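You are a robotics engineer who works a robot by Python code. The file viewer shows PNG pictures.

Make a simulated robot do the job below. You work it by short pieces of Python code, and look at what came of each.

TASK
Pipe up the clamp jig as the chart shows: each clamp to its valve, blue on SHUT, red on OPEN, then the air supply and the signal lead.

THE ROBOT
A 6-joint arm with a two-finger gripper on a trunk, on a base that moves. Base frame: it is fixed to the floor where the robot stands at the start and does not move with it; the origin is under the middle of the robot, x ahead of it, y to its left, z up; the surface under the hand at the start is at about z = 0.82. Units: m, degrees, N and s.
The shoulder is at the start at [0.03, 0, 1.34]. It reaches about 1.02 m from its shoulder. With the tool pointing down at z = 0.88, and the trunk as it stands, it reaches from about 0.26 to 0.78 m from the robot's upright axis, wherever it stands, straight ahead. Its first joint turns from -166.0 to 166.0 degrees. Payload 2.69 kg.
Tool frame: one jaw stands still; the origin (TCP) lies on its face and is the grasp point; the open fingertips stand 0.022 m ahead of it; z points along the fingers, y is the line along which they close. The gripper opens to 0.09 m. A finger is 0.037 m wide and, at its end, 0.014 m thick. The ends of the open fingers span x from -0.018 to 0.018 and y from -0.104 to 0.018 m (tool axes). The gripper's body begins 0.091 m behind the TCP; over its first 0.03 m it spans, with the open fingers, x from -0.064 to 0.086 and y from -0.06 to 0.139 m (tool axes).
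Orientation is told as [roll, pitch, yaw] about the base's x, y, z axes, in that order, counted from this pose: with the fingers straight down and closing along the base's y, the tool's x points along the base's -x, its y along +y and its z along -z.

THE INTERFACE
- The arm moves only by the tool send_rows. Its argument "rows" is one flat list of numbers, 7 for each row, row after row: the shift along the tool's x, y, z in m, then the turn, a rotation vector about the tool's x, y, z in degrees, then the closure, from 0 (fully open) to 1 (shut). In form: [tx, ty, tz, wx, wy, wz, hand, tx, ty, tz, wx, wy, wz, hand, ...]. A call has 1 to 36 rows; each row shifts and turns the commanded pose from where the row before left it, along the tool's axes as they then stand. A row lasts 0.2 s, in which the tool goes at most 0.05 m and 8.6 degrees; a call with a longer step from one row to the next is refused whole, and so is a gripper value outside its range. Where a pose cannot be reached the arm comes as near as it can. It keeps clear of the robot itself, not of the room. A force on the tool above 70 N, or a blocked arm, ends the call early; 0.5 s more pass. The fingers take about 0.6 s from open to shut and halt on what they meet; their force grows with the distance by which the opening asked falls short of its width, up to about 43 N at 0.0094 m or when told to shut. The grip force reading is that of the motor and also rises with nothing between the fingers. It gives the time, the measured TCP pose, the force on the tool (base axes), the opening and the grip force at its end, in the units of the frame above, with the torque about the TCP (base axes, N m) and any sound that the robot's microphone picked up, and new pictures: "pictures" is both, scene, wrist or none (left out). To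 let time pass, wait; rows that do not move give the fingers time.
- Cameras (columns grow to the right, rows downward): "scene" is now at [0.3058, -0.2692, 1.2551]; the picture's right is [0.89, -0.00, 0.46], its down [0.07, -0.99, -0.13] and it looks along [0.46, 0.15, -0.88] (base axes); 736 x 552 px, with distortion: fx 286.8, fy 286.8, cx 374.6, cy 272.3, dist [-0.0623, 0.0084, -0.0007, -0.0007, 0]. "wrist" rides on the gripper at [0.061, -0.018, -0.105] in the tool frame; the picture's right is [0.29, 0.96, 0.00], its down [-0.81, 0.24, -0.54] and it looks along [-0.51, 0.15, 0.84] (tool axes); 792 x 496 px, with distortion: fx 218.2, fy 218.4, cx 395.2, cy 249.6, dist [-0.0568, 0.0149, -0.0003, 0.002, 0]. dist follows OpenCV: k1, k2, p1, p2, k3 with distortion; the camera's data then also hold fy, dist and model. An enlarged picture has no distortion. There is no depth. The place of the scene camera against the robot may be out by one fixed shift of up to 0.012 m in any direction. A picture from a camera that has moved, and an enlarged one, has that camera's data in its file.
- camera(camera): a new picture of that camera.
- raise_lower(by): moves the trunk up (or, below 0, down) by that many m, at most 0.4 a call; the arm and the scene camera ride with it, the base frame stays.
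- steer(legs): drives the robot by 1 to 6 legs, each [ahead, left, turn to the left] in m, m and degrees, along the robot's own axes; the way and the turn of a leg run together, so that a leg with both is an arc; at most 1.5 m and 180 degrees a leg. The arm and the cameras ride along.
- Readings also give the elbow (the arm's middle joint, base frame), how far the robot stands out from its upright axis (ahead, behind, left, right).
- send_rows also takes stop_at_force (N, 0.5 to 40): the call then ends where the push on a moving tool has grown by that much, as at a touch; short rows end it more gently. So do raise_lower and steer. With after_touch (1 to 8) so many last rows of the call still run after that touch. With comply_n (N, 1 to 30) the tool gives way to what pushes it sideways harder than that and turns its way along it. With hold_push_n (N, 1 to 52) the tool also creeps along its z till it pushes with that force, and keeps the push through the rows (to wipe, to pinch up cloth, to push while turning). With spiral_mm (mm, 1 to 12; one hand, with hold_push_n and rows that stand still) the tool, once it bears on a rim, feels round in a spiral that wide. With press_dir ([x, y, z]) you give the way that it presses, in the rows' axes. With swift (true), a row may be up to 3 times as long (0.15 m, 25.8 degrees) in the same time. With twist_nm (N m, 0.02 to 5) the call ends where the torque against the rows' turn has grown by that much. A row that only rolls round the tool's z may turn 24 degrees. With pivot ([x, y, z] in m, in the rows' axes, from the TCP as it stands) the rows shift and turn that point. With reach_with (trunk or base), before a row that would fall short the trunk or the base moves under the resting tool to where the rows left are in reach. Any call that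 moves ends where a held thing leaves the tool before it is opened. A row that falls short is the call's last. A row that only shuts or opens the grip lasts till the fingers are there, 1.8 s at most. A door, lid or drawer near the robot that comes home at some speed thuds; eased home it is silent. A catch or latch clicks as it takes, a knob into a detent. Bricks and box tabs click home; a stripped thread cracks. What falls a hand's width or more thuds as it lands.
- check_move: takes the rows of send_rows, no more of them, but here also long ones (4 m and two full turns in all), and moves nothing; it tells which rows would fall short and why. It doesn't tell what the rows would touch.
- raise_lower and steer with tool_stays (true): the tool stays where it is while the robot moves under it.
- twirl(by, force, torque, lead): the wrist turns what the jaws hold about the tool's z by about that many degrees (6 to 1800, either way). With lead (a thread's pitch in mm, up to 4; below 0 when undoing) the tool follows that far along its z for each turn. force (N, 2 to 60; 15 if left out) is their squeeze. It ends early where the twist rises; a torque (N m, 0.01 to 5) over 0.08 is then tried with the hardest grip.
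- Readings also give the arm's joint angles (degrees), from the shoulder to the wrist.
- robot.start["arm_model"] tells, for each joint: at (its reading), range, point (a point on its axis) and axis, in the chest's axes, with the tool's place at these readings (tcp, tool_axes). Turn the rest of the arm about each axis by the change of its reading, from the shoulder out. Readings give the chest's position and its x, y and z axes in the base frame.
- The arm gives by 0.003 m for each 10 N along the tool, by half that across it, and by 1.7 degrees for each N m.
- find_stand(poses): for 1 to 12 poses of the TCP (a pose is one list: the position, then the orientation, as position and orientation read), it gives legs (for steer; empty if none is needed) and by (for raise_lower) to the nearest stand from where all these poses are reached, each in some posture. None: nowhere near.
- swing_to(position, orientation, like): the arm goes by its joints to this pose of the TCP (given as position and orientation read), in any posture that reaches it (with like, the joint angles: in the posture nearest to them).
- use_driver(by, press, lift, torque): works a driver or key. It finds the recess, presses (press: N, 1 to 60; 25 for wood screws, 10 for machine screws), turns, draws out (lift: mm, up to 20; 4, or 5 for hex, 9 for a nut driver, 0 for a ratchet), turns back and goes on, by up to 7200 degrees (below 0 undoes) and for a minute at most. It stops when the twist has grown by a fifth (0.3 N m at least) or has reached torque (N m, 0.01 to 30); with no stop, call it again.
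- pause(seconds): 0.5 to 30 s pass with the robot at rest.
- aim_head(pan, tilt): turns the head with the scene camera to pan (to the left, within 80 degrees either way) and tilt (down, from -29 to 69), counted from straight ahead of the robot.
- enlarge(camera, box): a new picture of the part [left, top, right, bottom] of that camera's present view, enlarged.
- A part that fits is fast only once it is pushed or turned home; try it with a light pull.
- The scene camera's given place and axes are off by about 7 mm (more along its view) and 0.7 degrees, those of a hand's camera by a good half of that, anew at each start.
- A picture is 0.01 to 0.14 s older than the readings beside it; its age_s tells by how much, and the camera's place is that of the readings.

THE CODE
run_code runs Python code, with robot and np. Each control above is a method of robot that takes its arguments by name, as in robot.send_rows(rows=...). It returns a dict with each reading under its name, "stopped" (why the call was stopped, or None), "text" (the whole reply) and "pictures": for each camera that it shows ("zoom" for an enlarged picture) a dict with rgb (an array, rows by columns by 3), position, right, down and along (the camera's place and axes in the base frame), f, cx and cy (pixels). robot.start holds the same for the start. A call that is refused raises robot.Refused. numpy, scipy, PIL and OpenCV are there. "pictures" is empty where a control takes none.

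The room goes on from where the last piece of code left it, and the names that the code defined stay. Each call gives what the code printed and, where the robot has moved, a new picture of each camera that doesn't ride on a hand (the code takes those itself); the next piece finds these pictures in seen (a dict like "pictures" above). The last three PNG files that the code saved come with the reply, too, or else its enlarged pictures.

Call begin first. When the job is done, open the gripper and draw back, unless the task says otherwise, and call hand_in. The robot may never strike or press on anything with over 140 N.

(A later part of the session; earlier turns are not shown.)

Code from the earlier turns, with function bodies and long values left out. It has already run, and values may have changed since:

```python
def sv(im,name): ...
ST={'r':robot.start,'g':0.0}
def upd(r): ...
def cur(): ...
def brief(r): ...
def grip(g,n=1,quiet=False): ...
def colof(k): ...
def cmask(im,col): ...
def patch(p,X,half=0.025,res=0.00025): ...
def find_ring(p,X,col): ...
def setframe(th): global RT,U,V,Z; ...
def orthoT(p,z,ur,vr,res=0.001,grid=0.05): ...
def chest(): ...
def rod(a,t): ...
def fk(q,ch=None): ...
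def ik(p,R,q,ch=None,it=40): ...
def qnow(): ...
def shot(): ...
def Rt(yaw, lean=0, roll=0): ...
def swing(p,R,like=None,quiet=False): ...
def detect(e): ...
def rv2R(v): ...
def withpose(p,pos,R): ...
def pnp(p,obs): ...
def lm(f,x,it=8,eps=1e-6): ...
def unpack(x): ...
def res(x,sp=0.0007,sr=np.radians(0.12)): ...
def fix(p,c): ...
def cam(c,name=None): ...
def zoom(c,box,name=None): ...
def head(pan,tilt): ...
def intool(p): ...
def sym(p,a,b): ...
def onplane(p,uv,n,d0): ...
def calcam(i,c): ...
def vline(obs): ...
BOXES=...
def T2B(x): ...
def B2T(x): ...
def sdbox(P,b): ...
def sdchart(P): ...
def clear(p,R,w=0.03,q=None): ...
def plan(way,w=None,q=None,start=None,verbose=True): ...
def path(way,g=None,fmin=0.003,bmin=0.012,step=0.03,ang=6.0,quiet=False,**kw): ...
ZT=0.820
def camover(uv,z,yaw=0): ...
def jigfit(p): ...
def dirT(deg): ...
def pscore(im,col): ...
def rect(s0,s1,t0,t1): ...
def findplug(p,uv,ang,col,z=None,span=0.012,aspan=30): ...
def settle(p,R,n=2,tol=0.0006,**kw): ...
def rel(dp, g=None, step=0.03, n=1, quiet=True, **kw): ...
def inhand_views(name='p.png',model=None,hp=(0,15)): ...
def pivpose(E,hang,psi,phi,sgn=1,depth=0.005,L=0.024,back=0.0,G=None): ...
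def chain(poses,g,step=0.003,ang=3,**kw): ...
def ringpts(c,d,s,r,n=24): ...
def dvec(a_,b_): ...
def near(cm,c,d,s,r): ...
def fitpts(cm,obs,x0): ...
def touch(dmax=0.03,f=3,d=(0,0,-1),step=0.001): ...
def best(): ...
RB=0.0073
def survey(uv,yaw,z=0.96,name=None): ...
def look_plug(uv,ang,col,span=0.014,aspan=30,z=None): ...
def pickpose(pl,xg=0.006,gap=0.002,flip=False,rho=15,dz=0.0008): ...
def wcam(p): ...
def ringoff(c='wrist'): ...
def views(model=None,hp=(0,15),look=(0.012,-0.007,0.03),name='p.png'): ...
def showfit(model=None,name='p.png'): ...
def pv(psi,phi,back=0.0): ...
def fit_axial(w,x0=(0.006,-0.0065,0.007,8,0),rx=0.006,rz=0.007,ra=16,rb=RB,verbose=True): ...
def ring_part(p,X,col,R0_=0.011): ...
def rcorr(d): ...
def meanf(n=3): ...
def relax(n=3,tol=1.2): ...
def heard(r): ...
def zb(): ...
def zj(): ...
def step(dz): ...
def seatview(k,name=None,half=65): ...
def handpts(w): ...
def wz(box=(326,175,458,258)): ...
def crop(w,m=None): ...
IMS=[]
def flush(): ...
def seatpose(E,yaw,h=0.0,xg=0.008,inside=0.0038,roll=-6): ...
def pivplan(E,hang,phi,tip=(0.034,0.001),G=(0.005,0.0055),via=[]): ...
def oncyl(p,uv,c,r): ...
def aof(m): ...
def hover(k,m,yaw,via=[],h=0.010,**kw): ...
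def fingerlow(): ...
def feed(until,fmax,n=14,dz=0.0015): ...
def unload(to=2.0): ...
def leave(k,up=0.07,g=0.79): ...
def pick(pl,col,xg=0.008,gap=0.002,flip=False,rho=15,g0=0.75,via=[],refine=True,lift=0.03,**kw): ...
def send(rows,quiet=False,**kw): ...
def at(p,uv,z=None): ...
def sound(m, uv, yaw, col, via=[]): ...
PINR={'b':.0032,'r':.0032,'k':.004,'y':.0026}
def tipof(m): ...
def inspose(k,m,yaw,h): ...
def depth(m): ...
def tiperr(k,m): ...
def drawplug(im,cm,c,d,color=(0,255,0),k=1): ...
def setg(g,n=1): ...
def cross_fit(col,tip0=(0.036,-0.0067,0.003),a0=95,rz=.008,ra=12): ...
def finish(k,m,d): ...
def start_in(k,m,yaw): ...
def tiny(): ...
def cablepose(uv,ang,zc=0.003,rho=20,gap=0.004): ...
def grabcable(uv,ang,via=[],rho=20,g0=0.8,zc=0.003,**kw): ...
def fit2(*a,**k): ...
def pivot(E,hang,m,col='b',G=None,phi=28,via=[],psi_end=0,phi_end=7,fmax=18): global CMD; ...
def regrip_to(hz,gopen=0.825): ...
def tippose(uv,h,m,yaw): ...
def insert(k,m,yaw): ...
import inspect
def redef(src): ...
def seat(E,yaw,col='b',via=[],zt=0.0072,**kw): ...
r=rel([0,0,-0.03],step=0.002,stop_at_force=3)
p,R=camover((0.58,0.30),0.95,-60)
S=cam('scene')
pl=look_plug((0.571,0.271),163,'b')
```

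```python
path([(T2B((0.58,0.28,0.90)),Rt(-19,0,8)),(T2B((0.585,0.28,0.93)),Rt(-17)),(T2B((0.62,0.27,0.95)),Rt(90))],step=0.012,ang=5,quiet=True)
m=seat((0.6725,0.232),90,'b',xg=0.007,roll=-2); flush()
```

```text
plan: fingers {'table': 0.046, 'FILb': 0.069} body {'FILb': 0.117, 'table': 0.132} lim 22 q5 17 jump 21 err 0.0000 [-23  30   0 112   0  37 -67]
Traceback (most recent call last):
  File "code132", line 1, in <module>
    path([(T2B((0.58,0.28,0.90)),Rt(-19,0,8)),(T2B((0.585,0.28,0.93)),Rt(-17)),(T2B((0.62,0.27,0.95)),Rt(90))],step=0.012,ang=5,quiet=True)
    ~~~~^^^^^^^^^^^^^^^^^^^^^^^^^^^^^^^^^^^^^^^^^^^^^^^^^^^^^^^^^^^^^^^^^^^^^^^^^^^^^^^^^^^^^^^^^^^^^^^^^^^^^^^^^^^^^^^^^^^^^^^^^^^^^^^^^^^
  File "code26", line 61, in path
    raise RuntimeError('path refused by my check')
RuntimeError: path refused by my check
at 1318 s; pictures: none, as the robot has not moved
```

```python
t,R=cur()
path([(t+[0,0,0.06],R),(T2B((0.59,0.28,0.95)),Rt(-17)),(T2B((0.62,0.27,0.95)),Rt(90))],step=0.012,ang=4)
m=seat((0.6725,0.232),90,'b',xg=0.007,roll=-2); flush()
```

```text
plan: fingers {'table': 0.045, 'FILb': 0.07} body {'FILb': 0.116, 'plugAS': 0.13} lim 21 q5 16 jump 13 err 0.0001 [-23  30   0 112   0  37 -67]
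clock: 1325.8 | position: [0.6635, 0.1301, 0.9503] | orientation: [0.0, 0.2, 77.4] | force: [0.8, -0.8, -0.5] | wrist_torque: [0.0, 0.03, 0.0] | width: 0.0121 | gripper_force: 37.2 | joint angles: [-23.5, 30.3, 0.0, 112.3, -0.4, 37.4, -66.2] | joints allow a turn about the tool's z of: [240.0, -100.0]
plan: fingers {'FILb': -0.0, 'knob': 0.026} body {'knob': 0.073, 'plugAS': 0.077} lim 40 q5 31 jump 1 err 0.0001 [-18  40   0 107  -1  31 -71]
seat: contact at plug depth 13.4 mm side err [-0.8 -0.9]
[g1.000 zc 13.2 F 11 w 12.1 N 37] [g0.910 zc 15.1 F 1 w 12.4 N 18] [g0.910 zc 11.5 F 16 w 12.4 N 18] [g0.910 zc 11.5 F 18 w 12.4 N 18] [g0.910 zc 11.4 F 23 w 12.4 N 18] [g0.910 zc 11.4 F 25 w 12.4 N 18] [g0.910 zc 11.4 F 27 w 12.4 N 18]
width 0.0124 24.7
in hand: middle [ 6.  -6.5 10.3] a 86.3 b -0.1 tip [32.  -6.6 12. ] score 0.80
Traceback (most recent call last):
  File "code133", line 3, in <module>
    m=seat((0.6725,0.232),90,'b',xg=0.007,roll=-2); flush()
  File "code128", line 29, in seat
    if zc>0.009 or ST['r']['width']<0.0124: flush(); raise RuntimeError('not seated deep enough')
                                                     ^^^^^^^^^^^^^^^^^^^^^^^^^^^^^^^^^^^^^^^^^^^^
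RuntimeError: not seated deep enough
at 1346 s; pictures: scene, p.png
```

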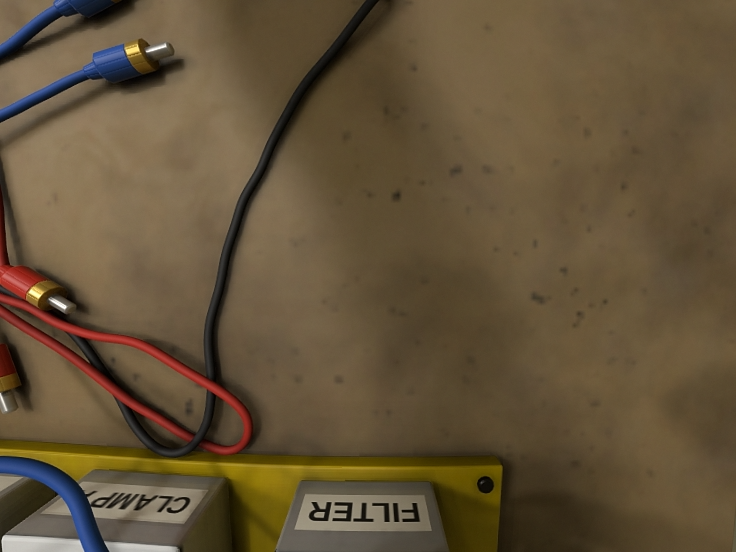

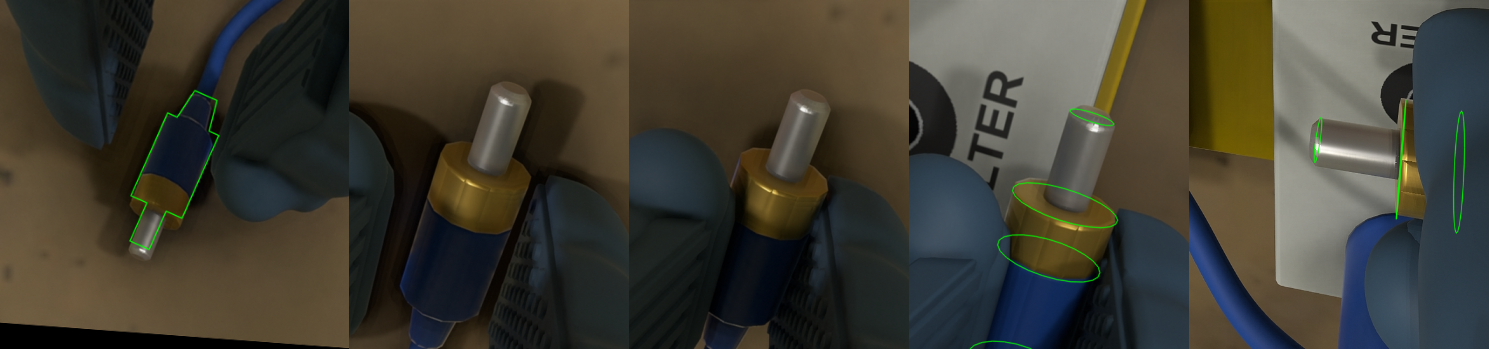

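```python
src=inspect.getsource(seat)
a=src.index("    grip(0.91 if"); b=src.index("    print(*log)\n")
src=src[:a]+'''    if ST['r']['width']<0.0118:
        rel([0,0,-0.002],g=0.905,n=2); f,zc=st()
        if f[2]<13: rel([0,0,-0.003],n=2); f,zc=st()
    elif f[2]<15: rel([0,0,-0.002],n=2); f,zc=st()
    rel([0,0,-0.0015],g=0.869,n=1); f,zc=st()
    for i in range(6):
        if zc<zt or f[2]>25: break
        rel([f[0]*0.0001,f[1]*0.0001,-(0.003 if f[2]<12 else 0.0015)],n=2); f,zc=st()
'''+src[b:]
redef(src)
cam('wrist','w.png');
```

```text
at 1346 s; pictures: w.png
```

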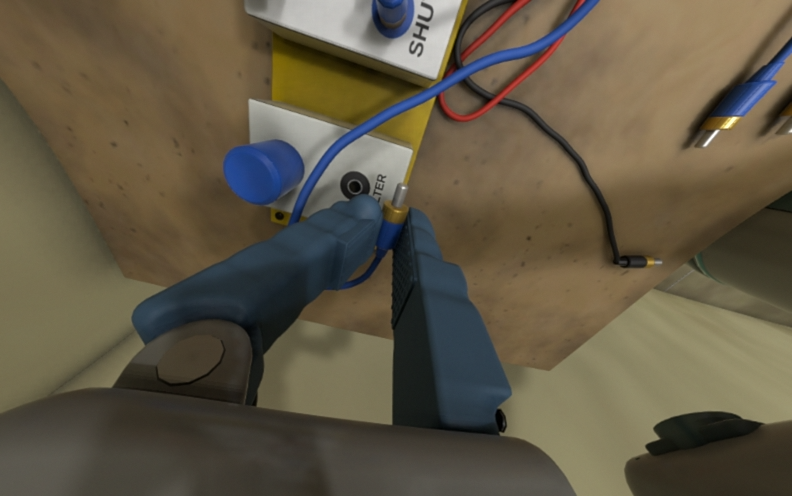

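```python
m=seat((0.6725,0.232),90,'b',xg=0.007,roll=-2); flush()
```

```text
plan: fingers {'FILb': -0.0, 'knob': 0.026} body {'knob': 0.073, 'plugAS': 0.077} lim 40 q5 30 jump 1 err 0.0001 [-18  40   0 107  -1  30 -71]
seat: contact at plug depth 13.7 mm side err [ 1.2 -0.8]
[g0.930 zc 13.5 F 11 w 12.1 N 25] [g0.930 zc 13.5 F 16 w 12.1 N 24] [g0.869 zc 7.3 F 8 w 13.6 N 10] [g0.869 zc 7.0 F 11 w 13.6 N 10]
width 0.013 24.9
in hand: middle [11.1 -6.7  9.5] a 95.8 b 0.1 tip [36.9 -6.7  6.9] score 0.72
at 1363 s; pictures: scene, p.png
```

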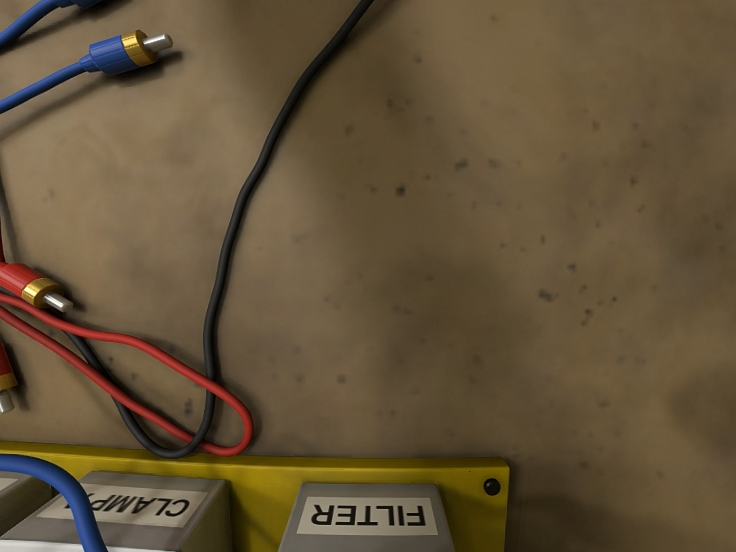

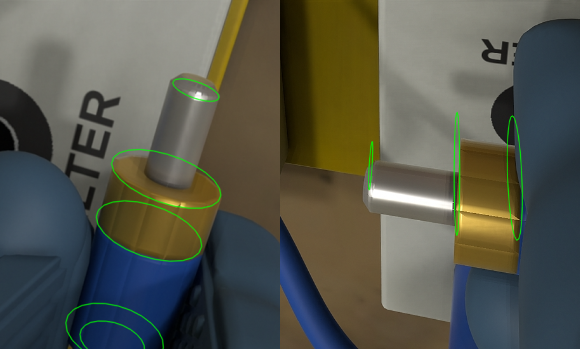

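```python
m=cross_fit('b',tip0=(0.037,-0.0067,0.006),a0=89,rz=0.002,ra=4)
m=pivot((0.684,0.265),-90,m,'b',G=(0.0065,0.006),phi=26); flush(); cam('wrist','w.png');
```

```text
in hand: middle [11.5 -6.8  8.6] a 96.8 b -0.1 tip [37.3 -6.8  5.5] score 0.73
plan: fingers {'FILb': 0.006, 'knob': 0.02} body {'knob': 0.044, 'plugAS': 0.047} lim 39 q5 33 jump 7 err 0.0000 [-18  40   0 104  12  34 -82]
pivot start err [-1.6 -1.  -1.2]
force 12.3 [0.8, 12.4, 3.0] 0.0134 18.4
  mid err [ 0.7  4.8 -0.9]
force 3.3 [1.0, 3.2, -0.2] 0.0134 18.4
in hand: middle [ 3.1 -6.9 13.9] a 16.6 b -0.4 tip [10.5 -7.  38.8] score 0.75
0.0134 17.9
at 1380 s; pictures: scene, p.png, w.png
```

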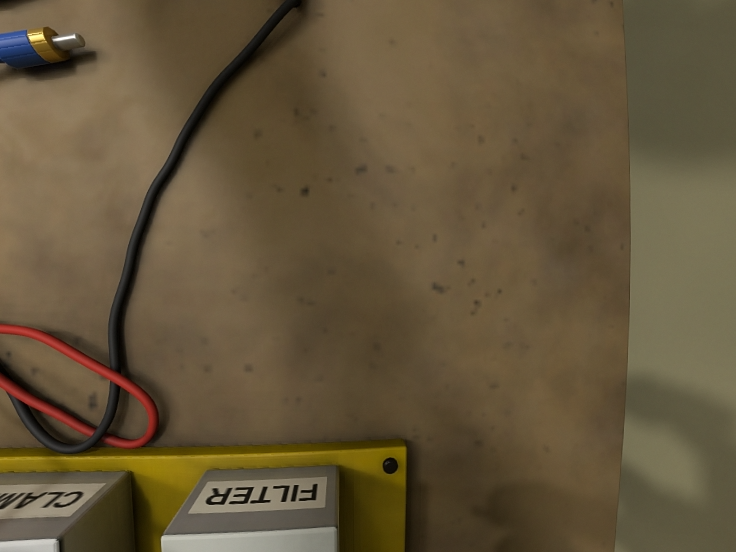

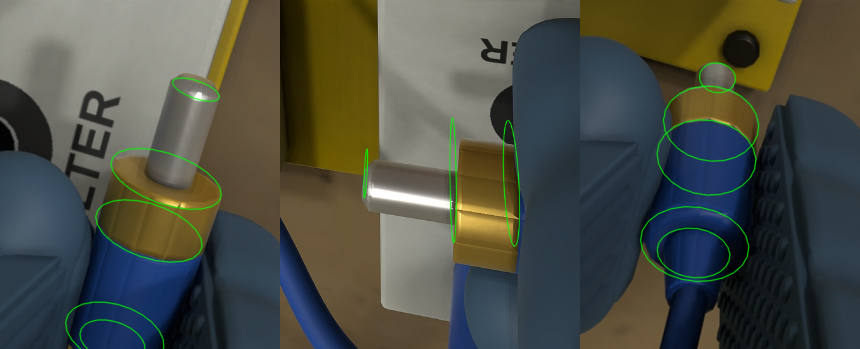

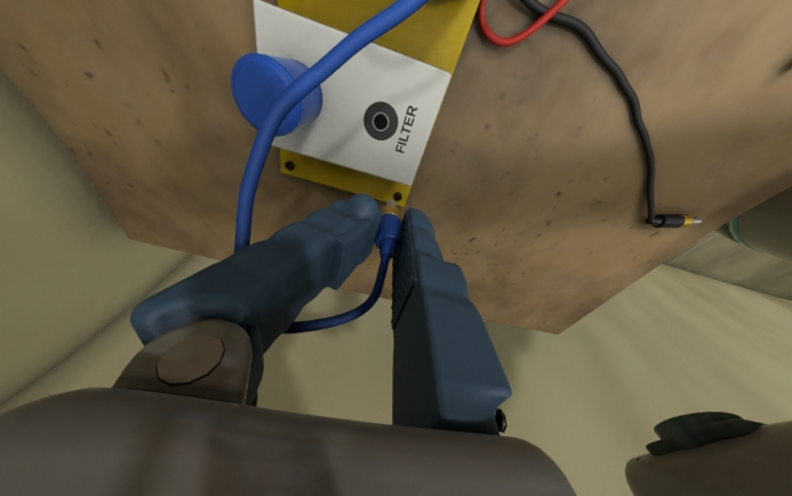

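```python
m=sound(m,(0.684,0.245),90,'b')
t,R=cur()
p1,R1=tippose((0.60,0.20),0.09,m,45); p2,R2=tippose((0.60,0.08),0.11,m,-45); p3,R3=tippose((0.66,0.028),0.09,m,-90)
path([(t+[0,0,0.05],R),(p1,R1),(p2,R2),(p3,R3)],step=0.015,ang=5)
cam('wrist','w.png');
```

```text
tip depth by touch 38.8 finger over box 14.8
in hand: middle [ 2.9 -6.7 13.8] a 16.5 b -0.3 tip [10.3 -6.8 38.8] score 0.71
plan: fingers {'knob': 0.038, 'FILb': 0.042} body {'plugAS': 0.099, 'barA': 0.105} lim 15 q5 19 jump 8 err 0.0000 [ -2  27   0 110 -23  46 109]
clock: 1396.1 | position: [0.6573, -0.1171, 1.0018] | orientation: [0.5, -16.0, -103.0] | force: [0.1, 0.6, 0.1] | wrist_torque: [0.01, 0.01, 0.01] | width: 0.0131 | gripper_force: 26.7 | joint angles: [-2.6, 26.6, 0.0, 110.1, -22.6, 45.8, 109.2] | joints allow a turn about the tool's z of: [60.0, -280.0]
at 1396 s; pictures: scene, w.png
```

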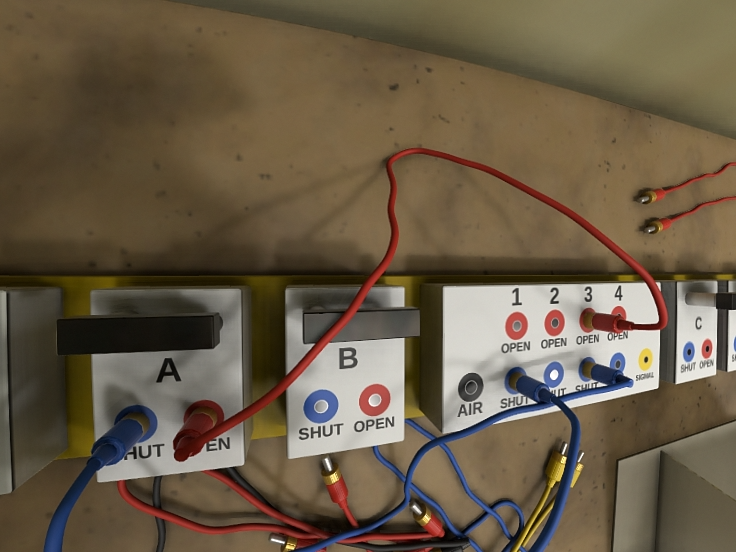

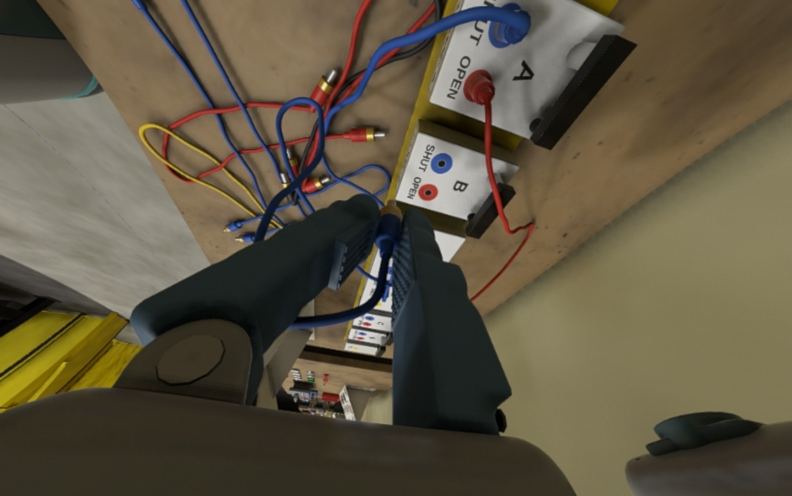

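```python
def hover(k,m,yaw,via=[],h=0.010,top=0.04,**kw):
    p,R=inspose(k,m,yaw,h)
    way=via+([(p+[0,0,top],R)] if top else [])+[(p,R)]
    s=plan([inspose(k,m,yaw,-0.006)],start=(p,R),w=0.019,q=plan(way,verbose=False)['q'])
    path(way,step=0.012,ang=4,quiet=True,**kw)
    w=wz((326,185,458,268)); m=fit2(w,tipof(m),aof(m),rx=.003,ra=6,rp=PINR[colof(k)]); IMS.append(crop(w,m))
    e=tiperr(k,m); return m,e
m,e=hover('BS',m,-90,via=[tippose((0.675,0.028),0.02,m,-90),tippose((0.70,0.028),0.018,m,-90)],top=0); flush(); cam('wrist','w.png');
```

```text
plan: fingers {'Bb': 0.009, 'barB': 0.027} body {'barB': 0.051, 'barA': 0.056} lim 44 q5 40 jump 1 err 0.0001 [ -2  41   0 103 -26  40 113]
in hand: middle [ 3.  -6.6 13.9] a 17.0 b -0.3 tip [10.6 -6.8 38.8] score 0.79
to socket (u,v,z) mm [  0.3  -2.4 -10.5] r 11.1 n 60
at 1399 s; pictures: scene, p.png, w.png
```

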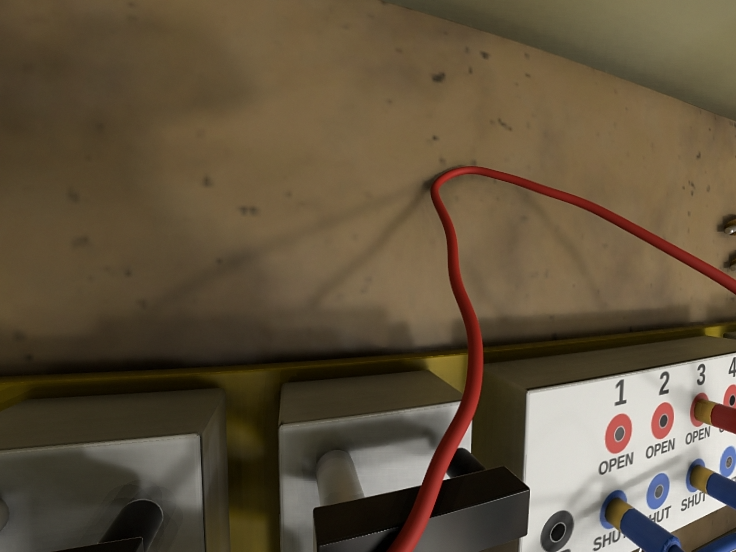

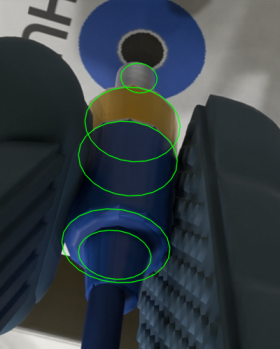

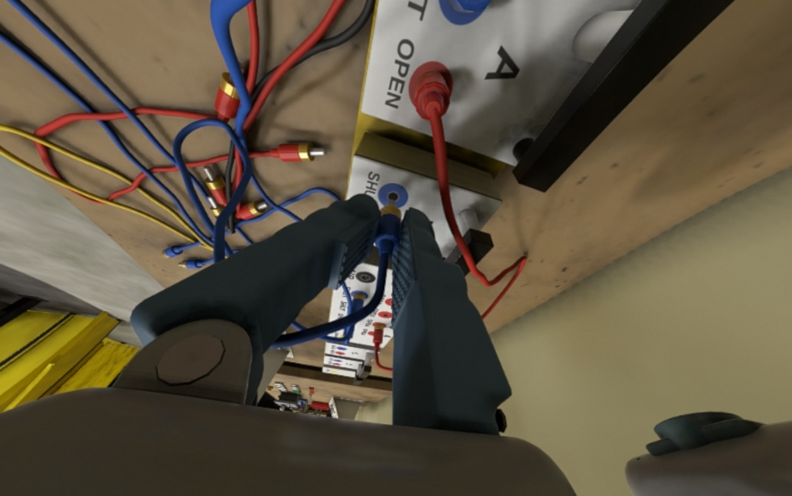

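```python
redef(inspect.getsource(start_in).replace('0.0007 and f[2]>6','0.0012 and f[2]>6'))
redef(inspect.getsource(insert).replace('0.0007 and f[2]>6','0.0012 and f[2]>6'))
insert('BS',m,-90); flush()
```

```text
to socket (u,v,z) mm [-0.1 -1.6 -5.1] r 11.1 n 51
to socket (u,v,z) mm [-0.4 -0.  -3.4] r 11.1 n 52
42.1:0(0) 39.3:-0(0) 37.4:1(2) 38.7:2(1) 36.6:3(1) 35.0:3(1) 33.9:4(1) 33.7:6(2) 33.0:7(1) 30.5:11(2) 29.5:9(2) 27.9:9(2)* 27.3:10(1) 27.2:16(1) ['heard: snap']
depth 13.0 finger over box 1.7
regrip at 29.1 0.013
29.1:6(1) 29.1:8(2) 29.1:10(2) 29.0:16(2) 29.0:18(3) 29.0:23(3) []
29.0:25(2) []
finger over box 3.5
BS snap
at 1437 s; pictures: scene, p.png
```

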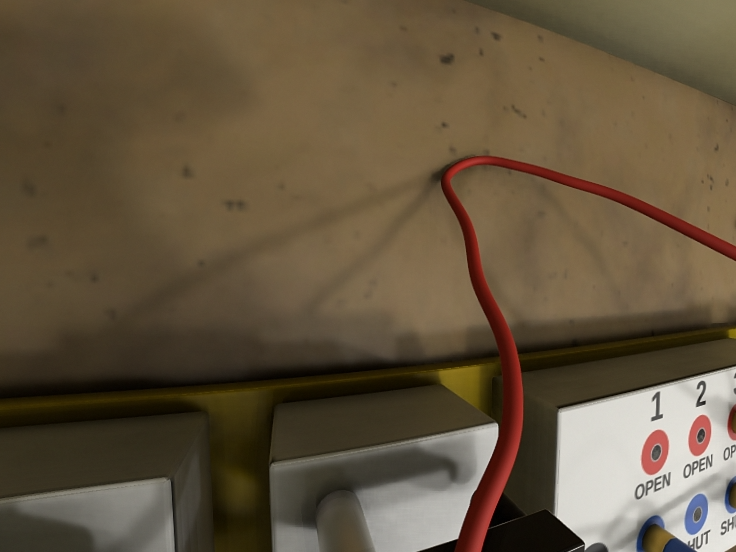

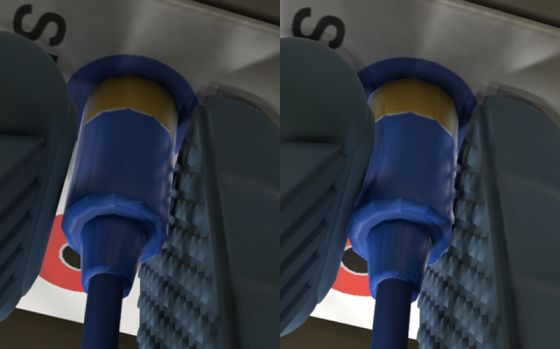

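```python
leave('BS',up=0.12)
p,R=camover((0.76,-0.15),1.10,-90); path([(p,R)],step=0.02)
S=cam('scene'); sv(orthoT(S,ZT+RB,(0.33,1.0),(-0.7,0.33),0.001),'p.png')
```

```text
force [0.0, 0.1, 0.4]
plan: fingers {'plugBS': 0.093, 'barB': 0.095} body {'barB': 0.16, 'wall': 0.164} lim 44 q5 51 jump 3 err 0.0000 [25 22  0 99  0 59 65]
clock: 1444.5 | position: [0.5908, -0.2857, 1.098] | orientation: [0.4, -0.2, -102.6] | force: [-0.1, 1.2, 0.1] | wrist_torque: [-0.01, -0.03, 0.01] | width: 0.0193 | gripper_force: 0.2 | joint angles: [24.9, 21.1, 0.0, 100.0, 0.0, 58.3, 65.2] | joints allow a turn about the tool's z of: [100.0, -230.0]
at 1445 s; pictures: scene, p.png
```

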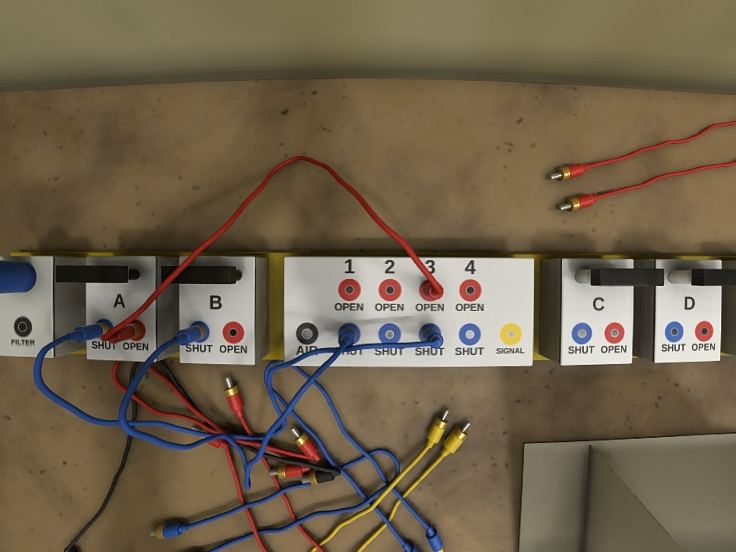

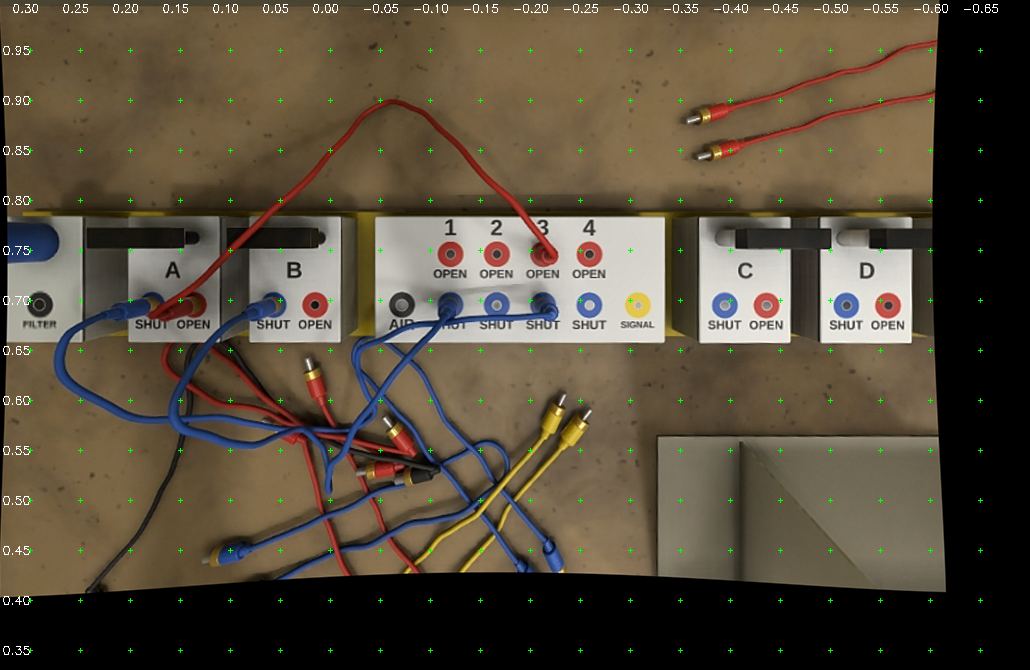

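```python
r=upd(robot.steer(legs=[[-0.005,-0.30,0]])); print({k:r[k] for k in r if k not in('pictures','text')})
```

```text
{'stopped': None, 'clock': 1446.9, 'position': [0.5251, -0.5773, 1.0983], 'orientation': [0.2, -0.1, -102.2], 'force': [0.3, -0.3, -0.4], 'wrist_torque': [0.0, -0.03, 0.01], 'width': 0.0193, 'gripper_force': 0.1, 'joint angles': [25.0, 21.2, 0.0, 99.7, 0.1, 58.6, 65.0], 'elbow': [0.2471, -0.367, 1.4995], 'trunk travel left (down, up)': [-0.202, 0.338], 'robot x, y, heading': [0.0754, -0.2491, -12.4], 'stands out': [0.649, 0.27, 0.27, 0.279], 'chest position': [0.0751, -0.2521, 1.1334], 'chest axes': [[0.9777, -0.2102, -0.0027], [0.2102, 0.9777, 0.0012], [0.0024, -0.0018, 1.0]], 'head pan, tilt': [0.0, -0.1]}
at 1447 s; pictures: scene
```

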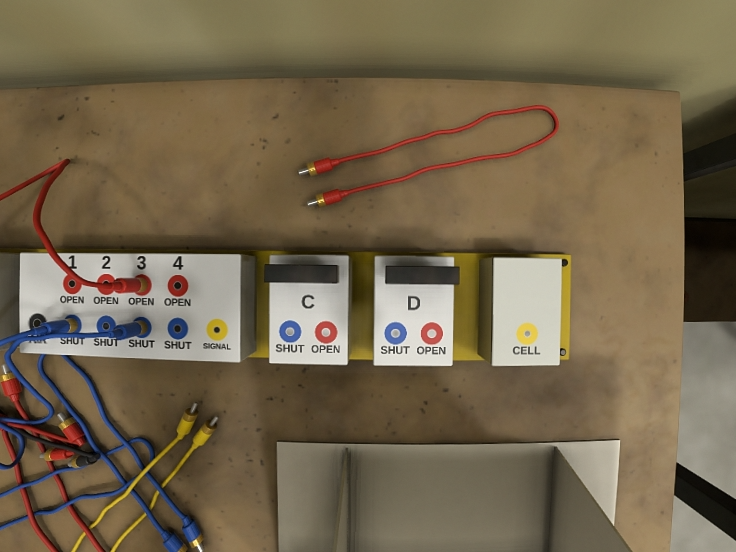

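```python
def setchest():
    x,y,h=ST['r']['robot x, y, heading']; b=B2T((x,y,0)); BOXES['chest']=(0.0,b[0]+0.176,b[1]-0.165,b[1]+0.168,0.5,0.93); print('base',np.round(b[:2],3),h)
setchest()
p,R=camover((0.83,-0.38),0.99,-90); path([(p,R)],step=0.02)
S=cam('scene'); sv(orthoT(S,ZT+RB,(0.78,1.0),(-0.52,-0.25),0.0005),'p.png')
pl=look_plug((0.885,-0.378),103,'r'); print({k:v for k,v in pl.items() if k!='im'})
pl2=look_plug((0.848,-0.39),103,'r'); print({k:v for k,v in pl2.items() if k!='im'})
p,R=pickpose(pl,0.007,0.002,False,15); plan([(p+[0,0,0.08],R),(p,R)],w=0.0225)
```

```text
base [ 0.128 -0.226] -12.4
plan: fingers {'chart': 0.055, 'barC': 0.062} body {'chart': 0.093, 'barC': 0.128} lim 48 q5 49 jump 2 err 0.0000 [16 35  0 95  0 49 74]
clock: 1449.1 | position: [0.6118, -0.5276, 0.9902] | orientation: [0.0, -0.1, -102.7] | force: [0.5, 0.4, -0.1] | wrist_torque: [-0.01, -0.01, 0.02] | width: 0.0193 | gripper_force: 0.1 | joint angles: [15.7, 34.5, 0.0, 96.2, -0.1, 49.0, 74.9] | joints allow a turn about the tool's z of: [90.0, -240.0]
{'uv': array([ 0.8865, -0.3812]), 'ang': 106.32915005982821, 'score': np.float64(0.9355472922325134), 'z': 0.828}
{'uv': array([ 0.8502, -0.3922]), 'ang': 106.67280613899031, 'score': np.float64(0.935830295085907), 'z': 0.828}
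plan: fingers {'table': 0.0, 'barC': 0.02} body {'wall': 0.013, 'barC': 0.037} lim 53 q5 39 jump 3 err 0.0000 [15 64  0 65 12 39 50]
at 1449 s; pictures: scene, p.png
```

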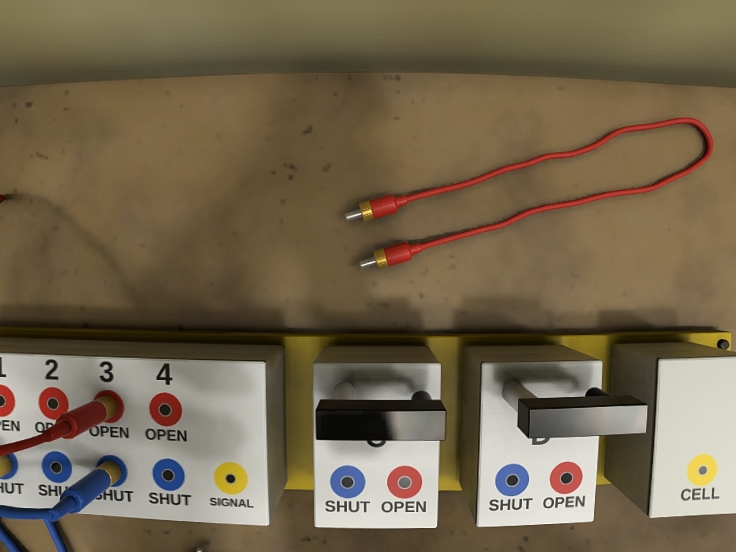

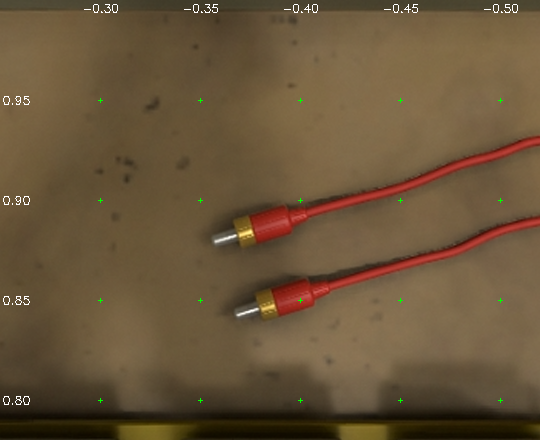

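```python
for rho in (0,4,8,12):
    p,R=pickpose(pl2,0.007,0.002,False,rho); print(rho,end=' '); plan([(p+[0,0,0.08],R),(p,R)],w=0.0215)
p,R=pickpose(pl,0.007,0.002,False,20); plan([(p+[0,0,0.08],R),(p,R)],w=0.0225)
p,R=seatpose((0.7825,-0.282),-90,0.008,xg=0.007,roll=-2); plan([(p+[0,0,0.08],R),(p-[0,0,0.016],R)],w=0.0145)
pivplan((0.7825,-0.265),180,26,via=[(p+[0,0,0.08],R)]);
```

```text
0 plan: fingers {'table': 0.0, 'barC': 0.016} body {'wall': 0.015, 'barC': 0.041} lim 51 q5 50 jump 5 err 0.0000 [14 67  0 57  0 56 60]
4 plan: fingers {'table': 0.001, 'barC': 0.015} body {'wall': 0.026, 'barC': 0.033} lim 54 q5 49 jump 4 err 0.0000 [15 64  0 62  3 50 57]
8 plan: fingers {'table': 0.001, 'barC': 0.009} body {'barC': 0.025, 'barD': 0.037} lim 53 q5 44 jump 3 err 0.0000 [16 62  0 67  6 44 54]
12 plan: fingers {'table': 0.002, 'barC': 0.003} body {'barC': 0.016, 'barD': 0.028} lim 53 q5 38 jump 3 err 0.0000 [16 61  0 71 11 38 50]
plan: fingers {'table': -0.003, 'barC': 0.019} body {'wall': 0.022, 'barC': 0.026} lim 53 q5 32 jump 3 err 0.0000 [16 62  0 70 20 32 43]
plan: fingers {'Vb': -0.0, 'plate': 0.032} body {'barC': 0.064, 'plugO3': 0.071} lim 53 q5 48 jump 2 err 0.0000 [ 6 51  0 83  0 48 85]
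plan: fingers {'Vb': 0.004, 'plate': 0.03} body {'plugO3': 0.043, 'Vb': 0.046} lim 39 q5 6 jump 8 err 0.0000 [ 4 46  0 90  1 37 -3]
at 1449 s; pictures: none, as the robot has not moved
```

```python
pick(pl2,'r',xg=0.007,rho=7,g0=0.76)
t,R=cur()
m=seat((0.7825,-0.282),-90,'r',via=[(t+[0,0,0.07],R)],xg=0.007,roll=-2); flush()
```

```text
plan: fingers {'table': 0.001, 'barC': 0.01} body {'barC': 0.027, 'wall': 0.035} lim 55 q5 45 jump 1 err 0.0000 [15 63  0 66  5 45 55]
wrist re-find: side -0.9 along 0.5 ang -1.5 score 0.93
touch height over the bench -0.0009
width 0.0116 0.0116 39.8
plan: fingers {'Vb': -0.0, 'plate': 0.032} body {'barC': 0.064, 'plugO3': 0.071} lim 64 q5 48 jump 1 err 0.0001 [ 6 51  0 83  0 48 85]
seat: contact at plug depth 13.4 mm side err [ 1.9 -0.4]
clock: 1473.8 | position: [0.7067, -0.4558, 0.8868] | orientation: [-2.0, 0.0, -102.8] | force: [-0.8, 0.4, 2.0] | wrist_torque: [0.02, 0.05, -0.02] | width: 0.0261 | gripper_force: 0.8 | joint angles: [6.0, 50.9, 0.0, 82.8, -0.2, 48.2, 84.8] | joints allow a turn about the tool's z of: [80.0, -250.0] | stops so far: 1, the hardest at 102 N | stopped in row 1: the force on the tool passed its limit at 102 N (the readings are from after the stop); the commanded pose is now the measured one
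[g1.000 zc 13.3 F 8 w 11.6 N 40] [g1.000 zc 13.2 F 14 w 11.6 N 40] [g0.905 zc 13.4 F 18 w 12.1 N 14] [g0.869 zc 7.9 F 1 w 14.3 N 8] [g0.869 zc 8.6 F 3 w 14.3 N 8] [g0.869 zc 7.7 F 9 w 14.3 N 8] [g0.869 zc 6.2 F 15 w 13.9 N 8]
width 0.0134 26.0
in hand: middle [ 4.1 -6.9  3.2] a 99.8 b -0.2 tip [29.7 -7.  -1.2] score 0.68
at 1484 s; hardest force stop 102 N; pictures: scene, p.png
```

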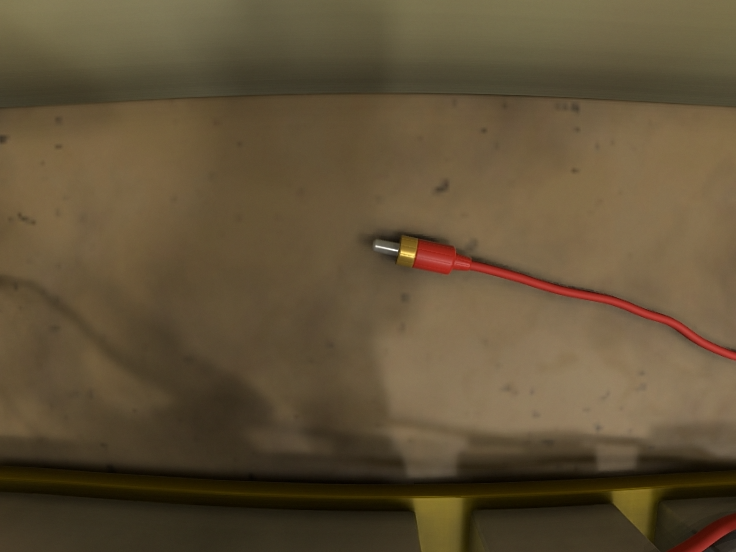

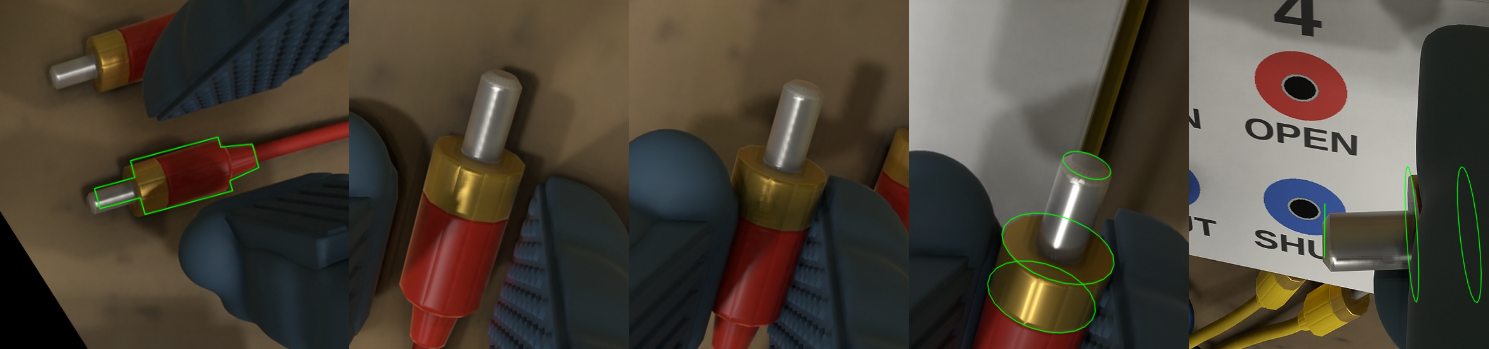

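```python
def seat(E,yaw,col='b',via=[],zt=0.0074,**kw):
    p,R=seatpose(E,yaw,0.008,**kw)
    s=plan([(p-[0,0,0.016],R)],start=(p,R),w=0.0145,q=plan(via+[(p+[0,0,0.04],R),(p,R)],verbose=False)['q'])
    if s['b']<0.006 or s['f']<-0.003: raise RuntimeError('seat refused by my check')
    setg(1.0)
    path(via+[(p+[0,0,0.04],R),(p+[0,0,0.008],R)],step=0.015,ang=5,fmin=0.001,bmin=0.008,quiet=True)
    e=p-cur()[0]; rel([e[0]*.8,e[1]*.8,e[2]],n=2)
    e=p-cur()[0]
    if np.hypot(*e[:2])>0.0013: rel([e[0]*.7,e[1]*.7,0])
    r=rel([0,0,-0.02],step=0.0008,stop_at_force=3); z0=cur()[0][2]; dz=z0-(p[2]-0.008); zn=0.0145+dz
    print('seat: contact at plug depth %.1f mm'%(zn*1e3), 'side err',np.round((cur()[0]-p)@RT*1e3,1)[:2])
    if not r['stopped'] or dz>0.0065 or dz<-0.0085: IMS.append(crop(wz())); flush(); raise RuntimeError('seat contact off')
    log=[]
    def st():
        f=meanf(3); zc=zn-(z0-cur()[0][2]); log.append('[g%.3f zc %.1f F %.0f w %.1f N %.0f]'%(ST['g'],zc*1e3,f[2],ST['r']['width']*1e3,ST['r']['gripper_force'])); return f,zc
    f,zc=st()
    want=float(np.clip((zn-0.0075)/0.00036*0.55,4,9))
    for i in range(3):
        if f[2]>want-2.5: break
        rel([0,0,-max((want-f[2])*0.00034,0.001)],n=2); f,zc=st()
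    if f[2]<want-4: print(*log); IMS.append(crop(wz())); flush(); raise RuntimeError('no preload')
    r=rel([0,0,-0.0007],g=0.872 if ST['r']['width']>0.0112 else 0.882,n=1); f,zc=st()
    for i in range(9):
        if zc<zt or f[2]>23 or r['stopped']: break
        r=rel([f[0]*0.0001,f[1]*0.0001,-(0.0025 if (f[2]<8 and zc>0.009) else 0.0013)],n=2); f,zc=st()
    print(*log)
    rel([0,0,max(f[2]-3,0)*0.00033],n=2); grip(0.94,2,quiet=True)
    print('width',ST['r']['width'],ST['r']['gripper_force'])
    rel([0,0,0.035],step=0.005)
    m=cross_fit(col,tip0=(0.034,-0.0067,0.005),a0=90,rz=0.007,ra=16)
    if zc>0.009 or ST['r']['width']<0.0124: flush(); raise RuntimeError('not seated deep enough')
    if not -0.001<m[0][0]<0.0125: flush(); raise RuntimeError('plug slid along')
    return m
def setg(g,n=1):
    if abs(g-ST['g'])<1e-6: return
    if abs(g-ST['g'])<0.05:
        hi=max(g,ST['g'])+0.052
        assert hi<=1.0
        grip(hi,1,quiet=True)
    grip(g,n,quiet=True)
redef(inspect.getsource(pivot).replace("grip(0.93,2","grip(0.945,2").replace("G=(g[0],0.006)","G=(min(g[0],0.003),0.0058)"))
print(ST['g'])
m=pivot((0.7825,-0.265),180,m,'r',G=(0.002,0.0055),phi=26); flush(); cam('wrist','w.png');
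```

```text
0.93
plan: fingers {'Vb': 0.001, 'plate': 0.023} body {'plugO3': 0.038, 'Vb': 0.04} lim 39 q5 5 jump 10 err 0.0000 [ 4 46  0 92  1 35 -4]
pivot start err [ 1.2 -0.2 -0.8]
force -0.1 [0.1, 0.7, -0.1] 0.0136 18.4
Traceback (most recent call last):
  File "code145", line 43, in <module>
    m=pivot((0.7825,-0.265),180,m,'r',G=(0.002,0.0055),phi=26); flush(); cam('wrist','w.png');
RuntimeError: arc: stopped or no contact
at 1496 s; pictures: scene, p.png
```

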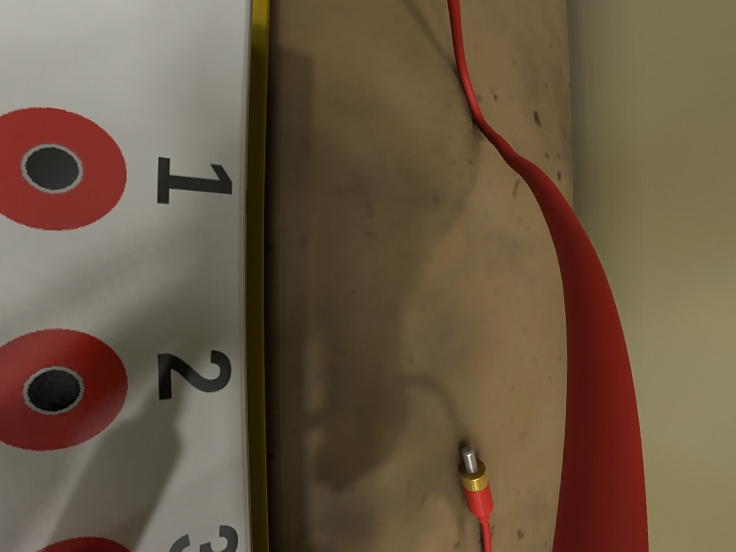

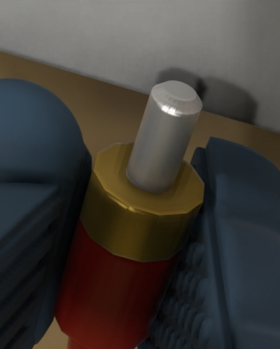

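```python
rel(0.02*U+[0,0,0.012],step=0.005); t,R=cur()
path([(t+0.015*U+[0,0,0.02],Rt(0,10))],step=0.01,ang=4)
m=cross_fit('r',tip0=(0.031,-0.0067,0.0),a0=100,rz=0.007,ra=14); flush()
```

```text
plan: fingers {'Vb': 0.032, 'barC': 0.049} body {'plugO3': 0.066, 'Vb': 0.074} lim 50 q5 16 jump 7 err 0.0000 [ 4 48  0 84  1 38 -4]
clock: 1498.7 | position: [0.7577, -0.4346, 0.9247] | orientation: [0.1, -10.0, -12.4] | force: [0.0, -0.3, -0.2] | wrist_torque: [0.04, 0.02, -0.01] | width: 0.0136 | gripper_force: 18.3 | joint angles: [3.3, 47.4, 0.0, 83.9, 1.0, 38.6, -3.7] | joints allow a turn about the tool's z of: [170.0, -170.0] | stops so far: 1, the hardest at 102 N
in hand: middle [ 3.9 -6.7  4. ] a 99.8 b -0.1 tip [29.5 -6.8 -0.5] score 0.79
at 1503 s; pictures: scene, p.png
```

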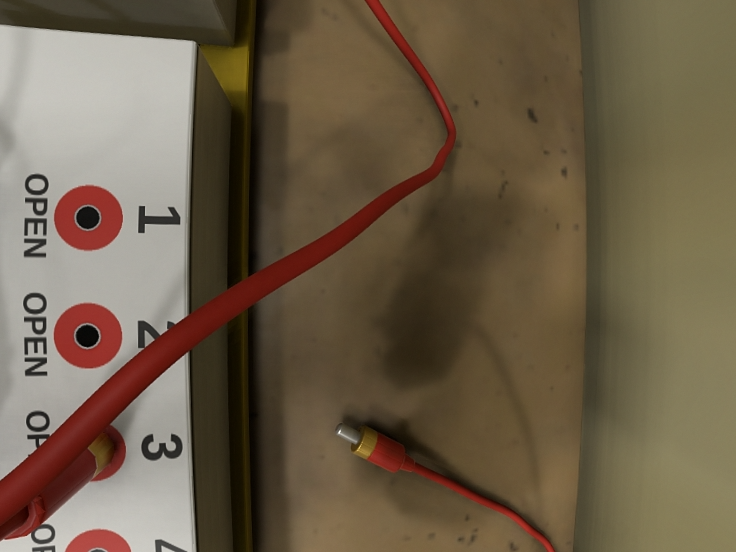

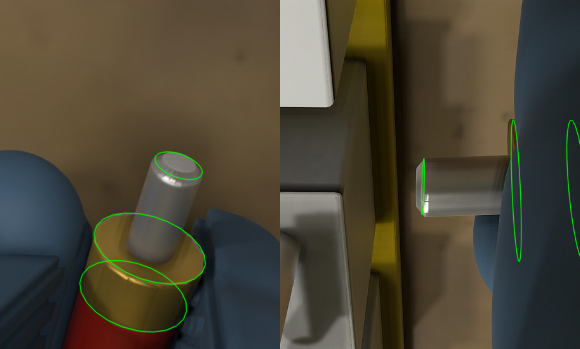

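```python
redef('''def pivot(E,hang,m,col='b',G=None,phi=28,via=[],psi_end=0,phi_end=7,fmax=20):
    global CMD
    tp=tipof(m); tip=np.array([tp[0],tp[2]]); h=dirT(hang)
    if G is None: G=(min(m[0][0]-0.002,0.003),0.0058)
    G3=np.array([G[0],-0.0067,G[1]]); v=tip-G; L=np.linalg.norm(v)-0.002; a0=np.degrees(np.arctan2(v[0],v[1]))
    pv=lambda psi,ph,back=0.0: pivpose(E,hang,psi,ph,1,float(np.interp(psi,[0,10,25,45,70],[0.0045,0.005,0.007,0.009,0.0105])),L,back,G3)
    s0=a0-phi; p,R=pv(s0,phi,0.005)
    mk=lambda d: [pv(s,phi,-d*np.sin(np.radians(s))/np.sin(np.radians(s0))-float(np.interp(s,[0,30,60],[0,0.001,0.002]))) for s in np.linspace(s0,0,9)]+[pv(0,f) for f in np.linspace(phi,phi_end,4)[1:]]+[pv(psi_end,phi_end)]
    arc=mk(0)
    s=plan([(p+[0,0,0.03],R),(p,R)]+arc,w=0.014,start=(p+[0,0,0.031],R),q=plan(via+[(p+[0,0,0.03],R)],verbose=False)['q'])
    if s['f']<-0.0025 or s['b']<0.008 or s['lim']<2 or s['jump']>25 or s['chart']<0.02 or s['err']>0.001: raise RuntimeError('pivot refused by my check')
    path(via+[(p+[0,0,0.06],R),(p+[0,0,0.025],R)],step=0.015,ang=5,quiet=True)
    setg(0.89)
    r=go(p+[0,0,0.004],R,step=0.003,stop_at_force=4,quiet=True)
    if r['stopped']: raise RuntimeError('met something going down')
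    r=go(p,R,step=0.002,stop_at_force=4,quiet=True); t=cur()[0]; e0=t-p
    r=rel(h*0.013,step=0.0008,stop_at_force=2.5); t=cur()[0]; d=(t-p)@h-0.005
    print('pivot: psi0 %.0f start err'%s0,np.round(e0@RT*1e3,1),'face met %.1f mm late'%(d*1e3),'' if r['stopped'] else 'NO CONTACT')
    if not r['stopped']: IMS.append(crop(wz())); flush(); raise RuntimeError('no face')
    arc=mk(d); e=t-p; e=e-h*(e@h); CMD=[p+h*(d+0.005)+e*0.8,R]
    r=chain(arc[:5],ST['g'],stop_at_force=fmax,quiet=True); f1=-np.array(r['force'])@h; print('force %.1f'%f1,r['force'],r['width'],r['gripper_force'])
    if r['stopped'] or f1<1.5: IMS.append(crop(wz())); flush(); raise RuntimeError('arc: stopped or no contact')
    t=cur()[0]; e=t-CMD[0]; print('  mid err',np.round(e@RT*1e3,1)); CMD[0]=CMD[0]+[0,0,0.5*(e[2]-r['force'][2]*0.0004)]
    r=chain(arc[5:],ST['g'],stop_at_force=fmax,quiet=True); f2=-np.array(r['force'])@h; print('force %.1f'%f2,r['force'],r['width'],r['gripper_force'])
    if r['stopped']: IMS.append(crop(wz())); flush(); raise RuntimeError('arc stopped')
    rel(-0.005*h+[0,0,0.002],step=0.003); rel([0,0,0.025],step=0.008)
    w=wz((326,185,458,268)); m=fit2(w,(0.009,-0.0067,0.033),10,rx=.009,rz=.006,ra=16,rp=PINR[col]); IMS.append(crop(w,m)); print(ST['r']['width'],ST['r']['gripper_force'])
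    if LAST['score']<0.6 or ST['r']['width']<0.0128: flush(); raise RuntimeError('turn not finished')
    grip(0.945,2,quiet=True)
    return m
''')
m=pivot((0.7825,-0.268),180,m,'r',G=(0.002,0.0055),phi=32); flush(); cam('wrist','w.png');
```

```text
plan: fingers {'Vb': 0.001, 'plate': 0.023} body {'plugO3': 0.032, 'plugS3': 0.032} lim 10 q5 2 jump 109 err 0.0001 [ 4 46  0 92  1 35 -4]
Traceback (most recent call last):
  File "code147", line 32, in <module>
    m=pivot((0.7825,-0.268),180,m,'r',G=(0.002,0.0055),phi=32); flush(); cam('wrist','w.png');
RuntimeError: pivot refused by my check
at 1503 s; pictures: none, as the robot has not moved
```

```python
import contextlib,io,copy
@contextlib.contextmanager
def shifted(du=0,dv=0,dz=0):
    old=ST['r']; r=dict(old); r['chest position']=list(np.array(old['chest position'])+du*U+dv*V+dz*Z); ST['r']=r
    try: yield
    finally: ST['r']=old
def qat(p,R):
    q=qnow()
    for i in range(3): q,e=ik(p,R,q)
    return q
t,R=cur()
for s in [(0,0,-0.04),(-0.06,0,0),(-0.06,0,-0.03),(0,0.12,0),(-0.05,0.1,-0.03)]:
    with shifted(*s):
        q=qat(t,R); G3=np.array([.002,-.0067,.0055]); pv=lambda psi,ph: pivpose((0.7825,-0.268),180,psi,ph,1,0.008,0.026,0,G3)
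        print(s,end=' '); plan([pv(70,32),pv(35,32),pv(0,32),pv(0,7)],q=q,w=0.014)
```

```text
(0, 0, -0.04) plan: fingers {'Vb': -0.003, 'plate': 0.026} body {'plugO3': 0.034, 'plugS3': 0.034} lim 34 q5 2 jump 93 err 0.0001 [ 4 42  0 92  1 39 -4]
(-0.06, 0, 0) plan: fingers {'Vb': -0.003, 'plate': 0.026} body {'plugO3': 0.034, 'plugS3': 0.034} lim 47 q5 3 jump 40 err 0.0001 [ 4 53  0 77  1 42 -4]
(-0.06, 0, -0.03) plan: fingers {'Vb': -0.003, 'plate': 0.026} body {'plugO3': 0.034, 'plugS3': 0.034} lim 46 q5 5 jump 16 err 0.0001 [ 4 50  0 77  1 45 -4]
(0, 0.12, 0) plan: fingers {'Vb': -0.003, 'plate': 0.026} body {'plugO3': 0.034, 'plugS3': 0.034} lim 39 q5 9 jump 50 err 0.0001 [ 15  48   0  88   3  37 -17]
(-0.05, 0.1, -0.03) plan: fingers {'Vb': -0.003, 'plate': 0.026} body {'plugO3': 0.034, 'plugS3': 0.034} lim 47 q5 10 jump 27 err 0.0001 [ 12  51   0  76   2  46 -13]
at 1503 s; pictures: none, as the robot has not moved
```

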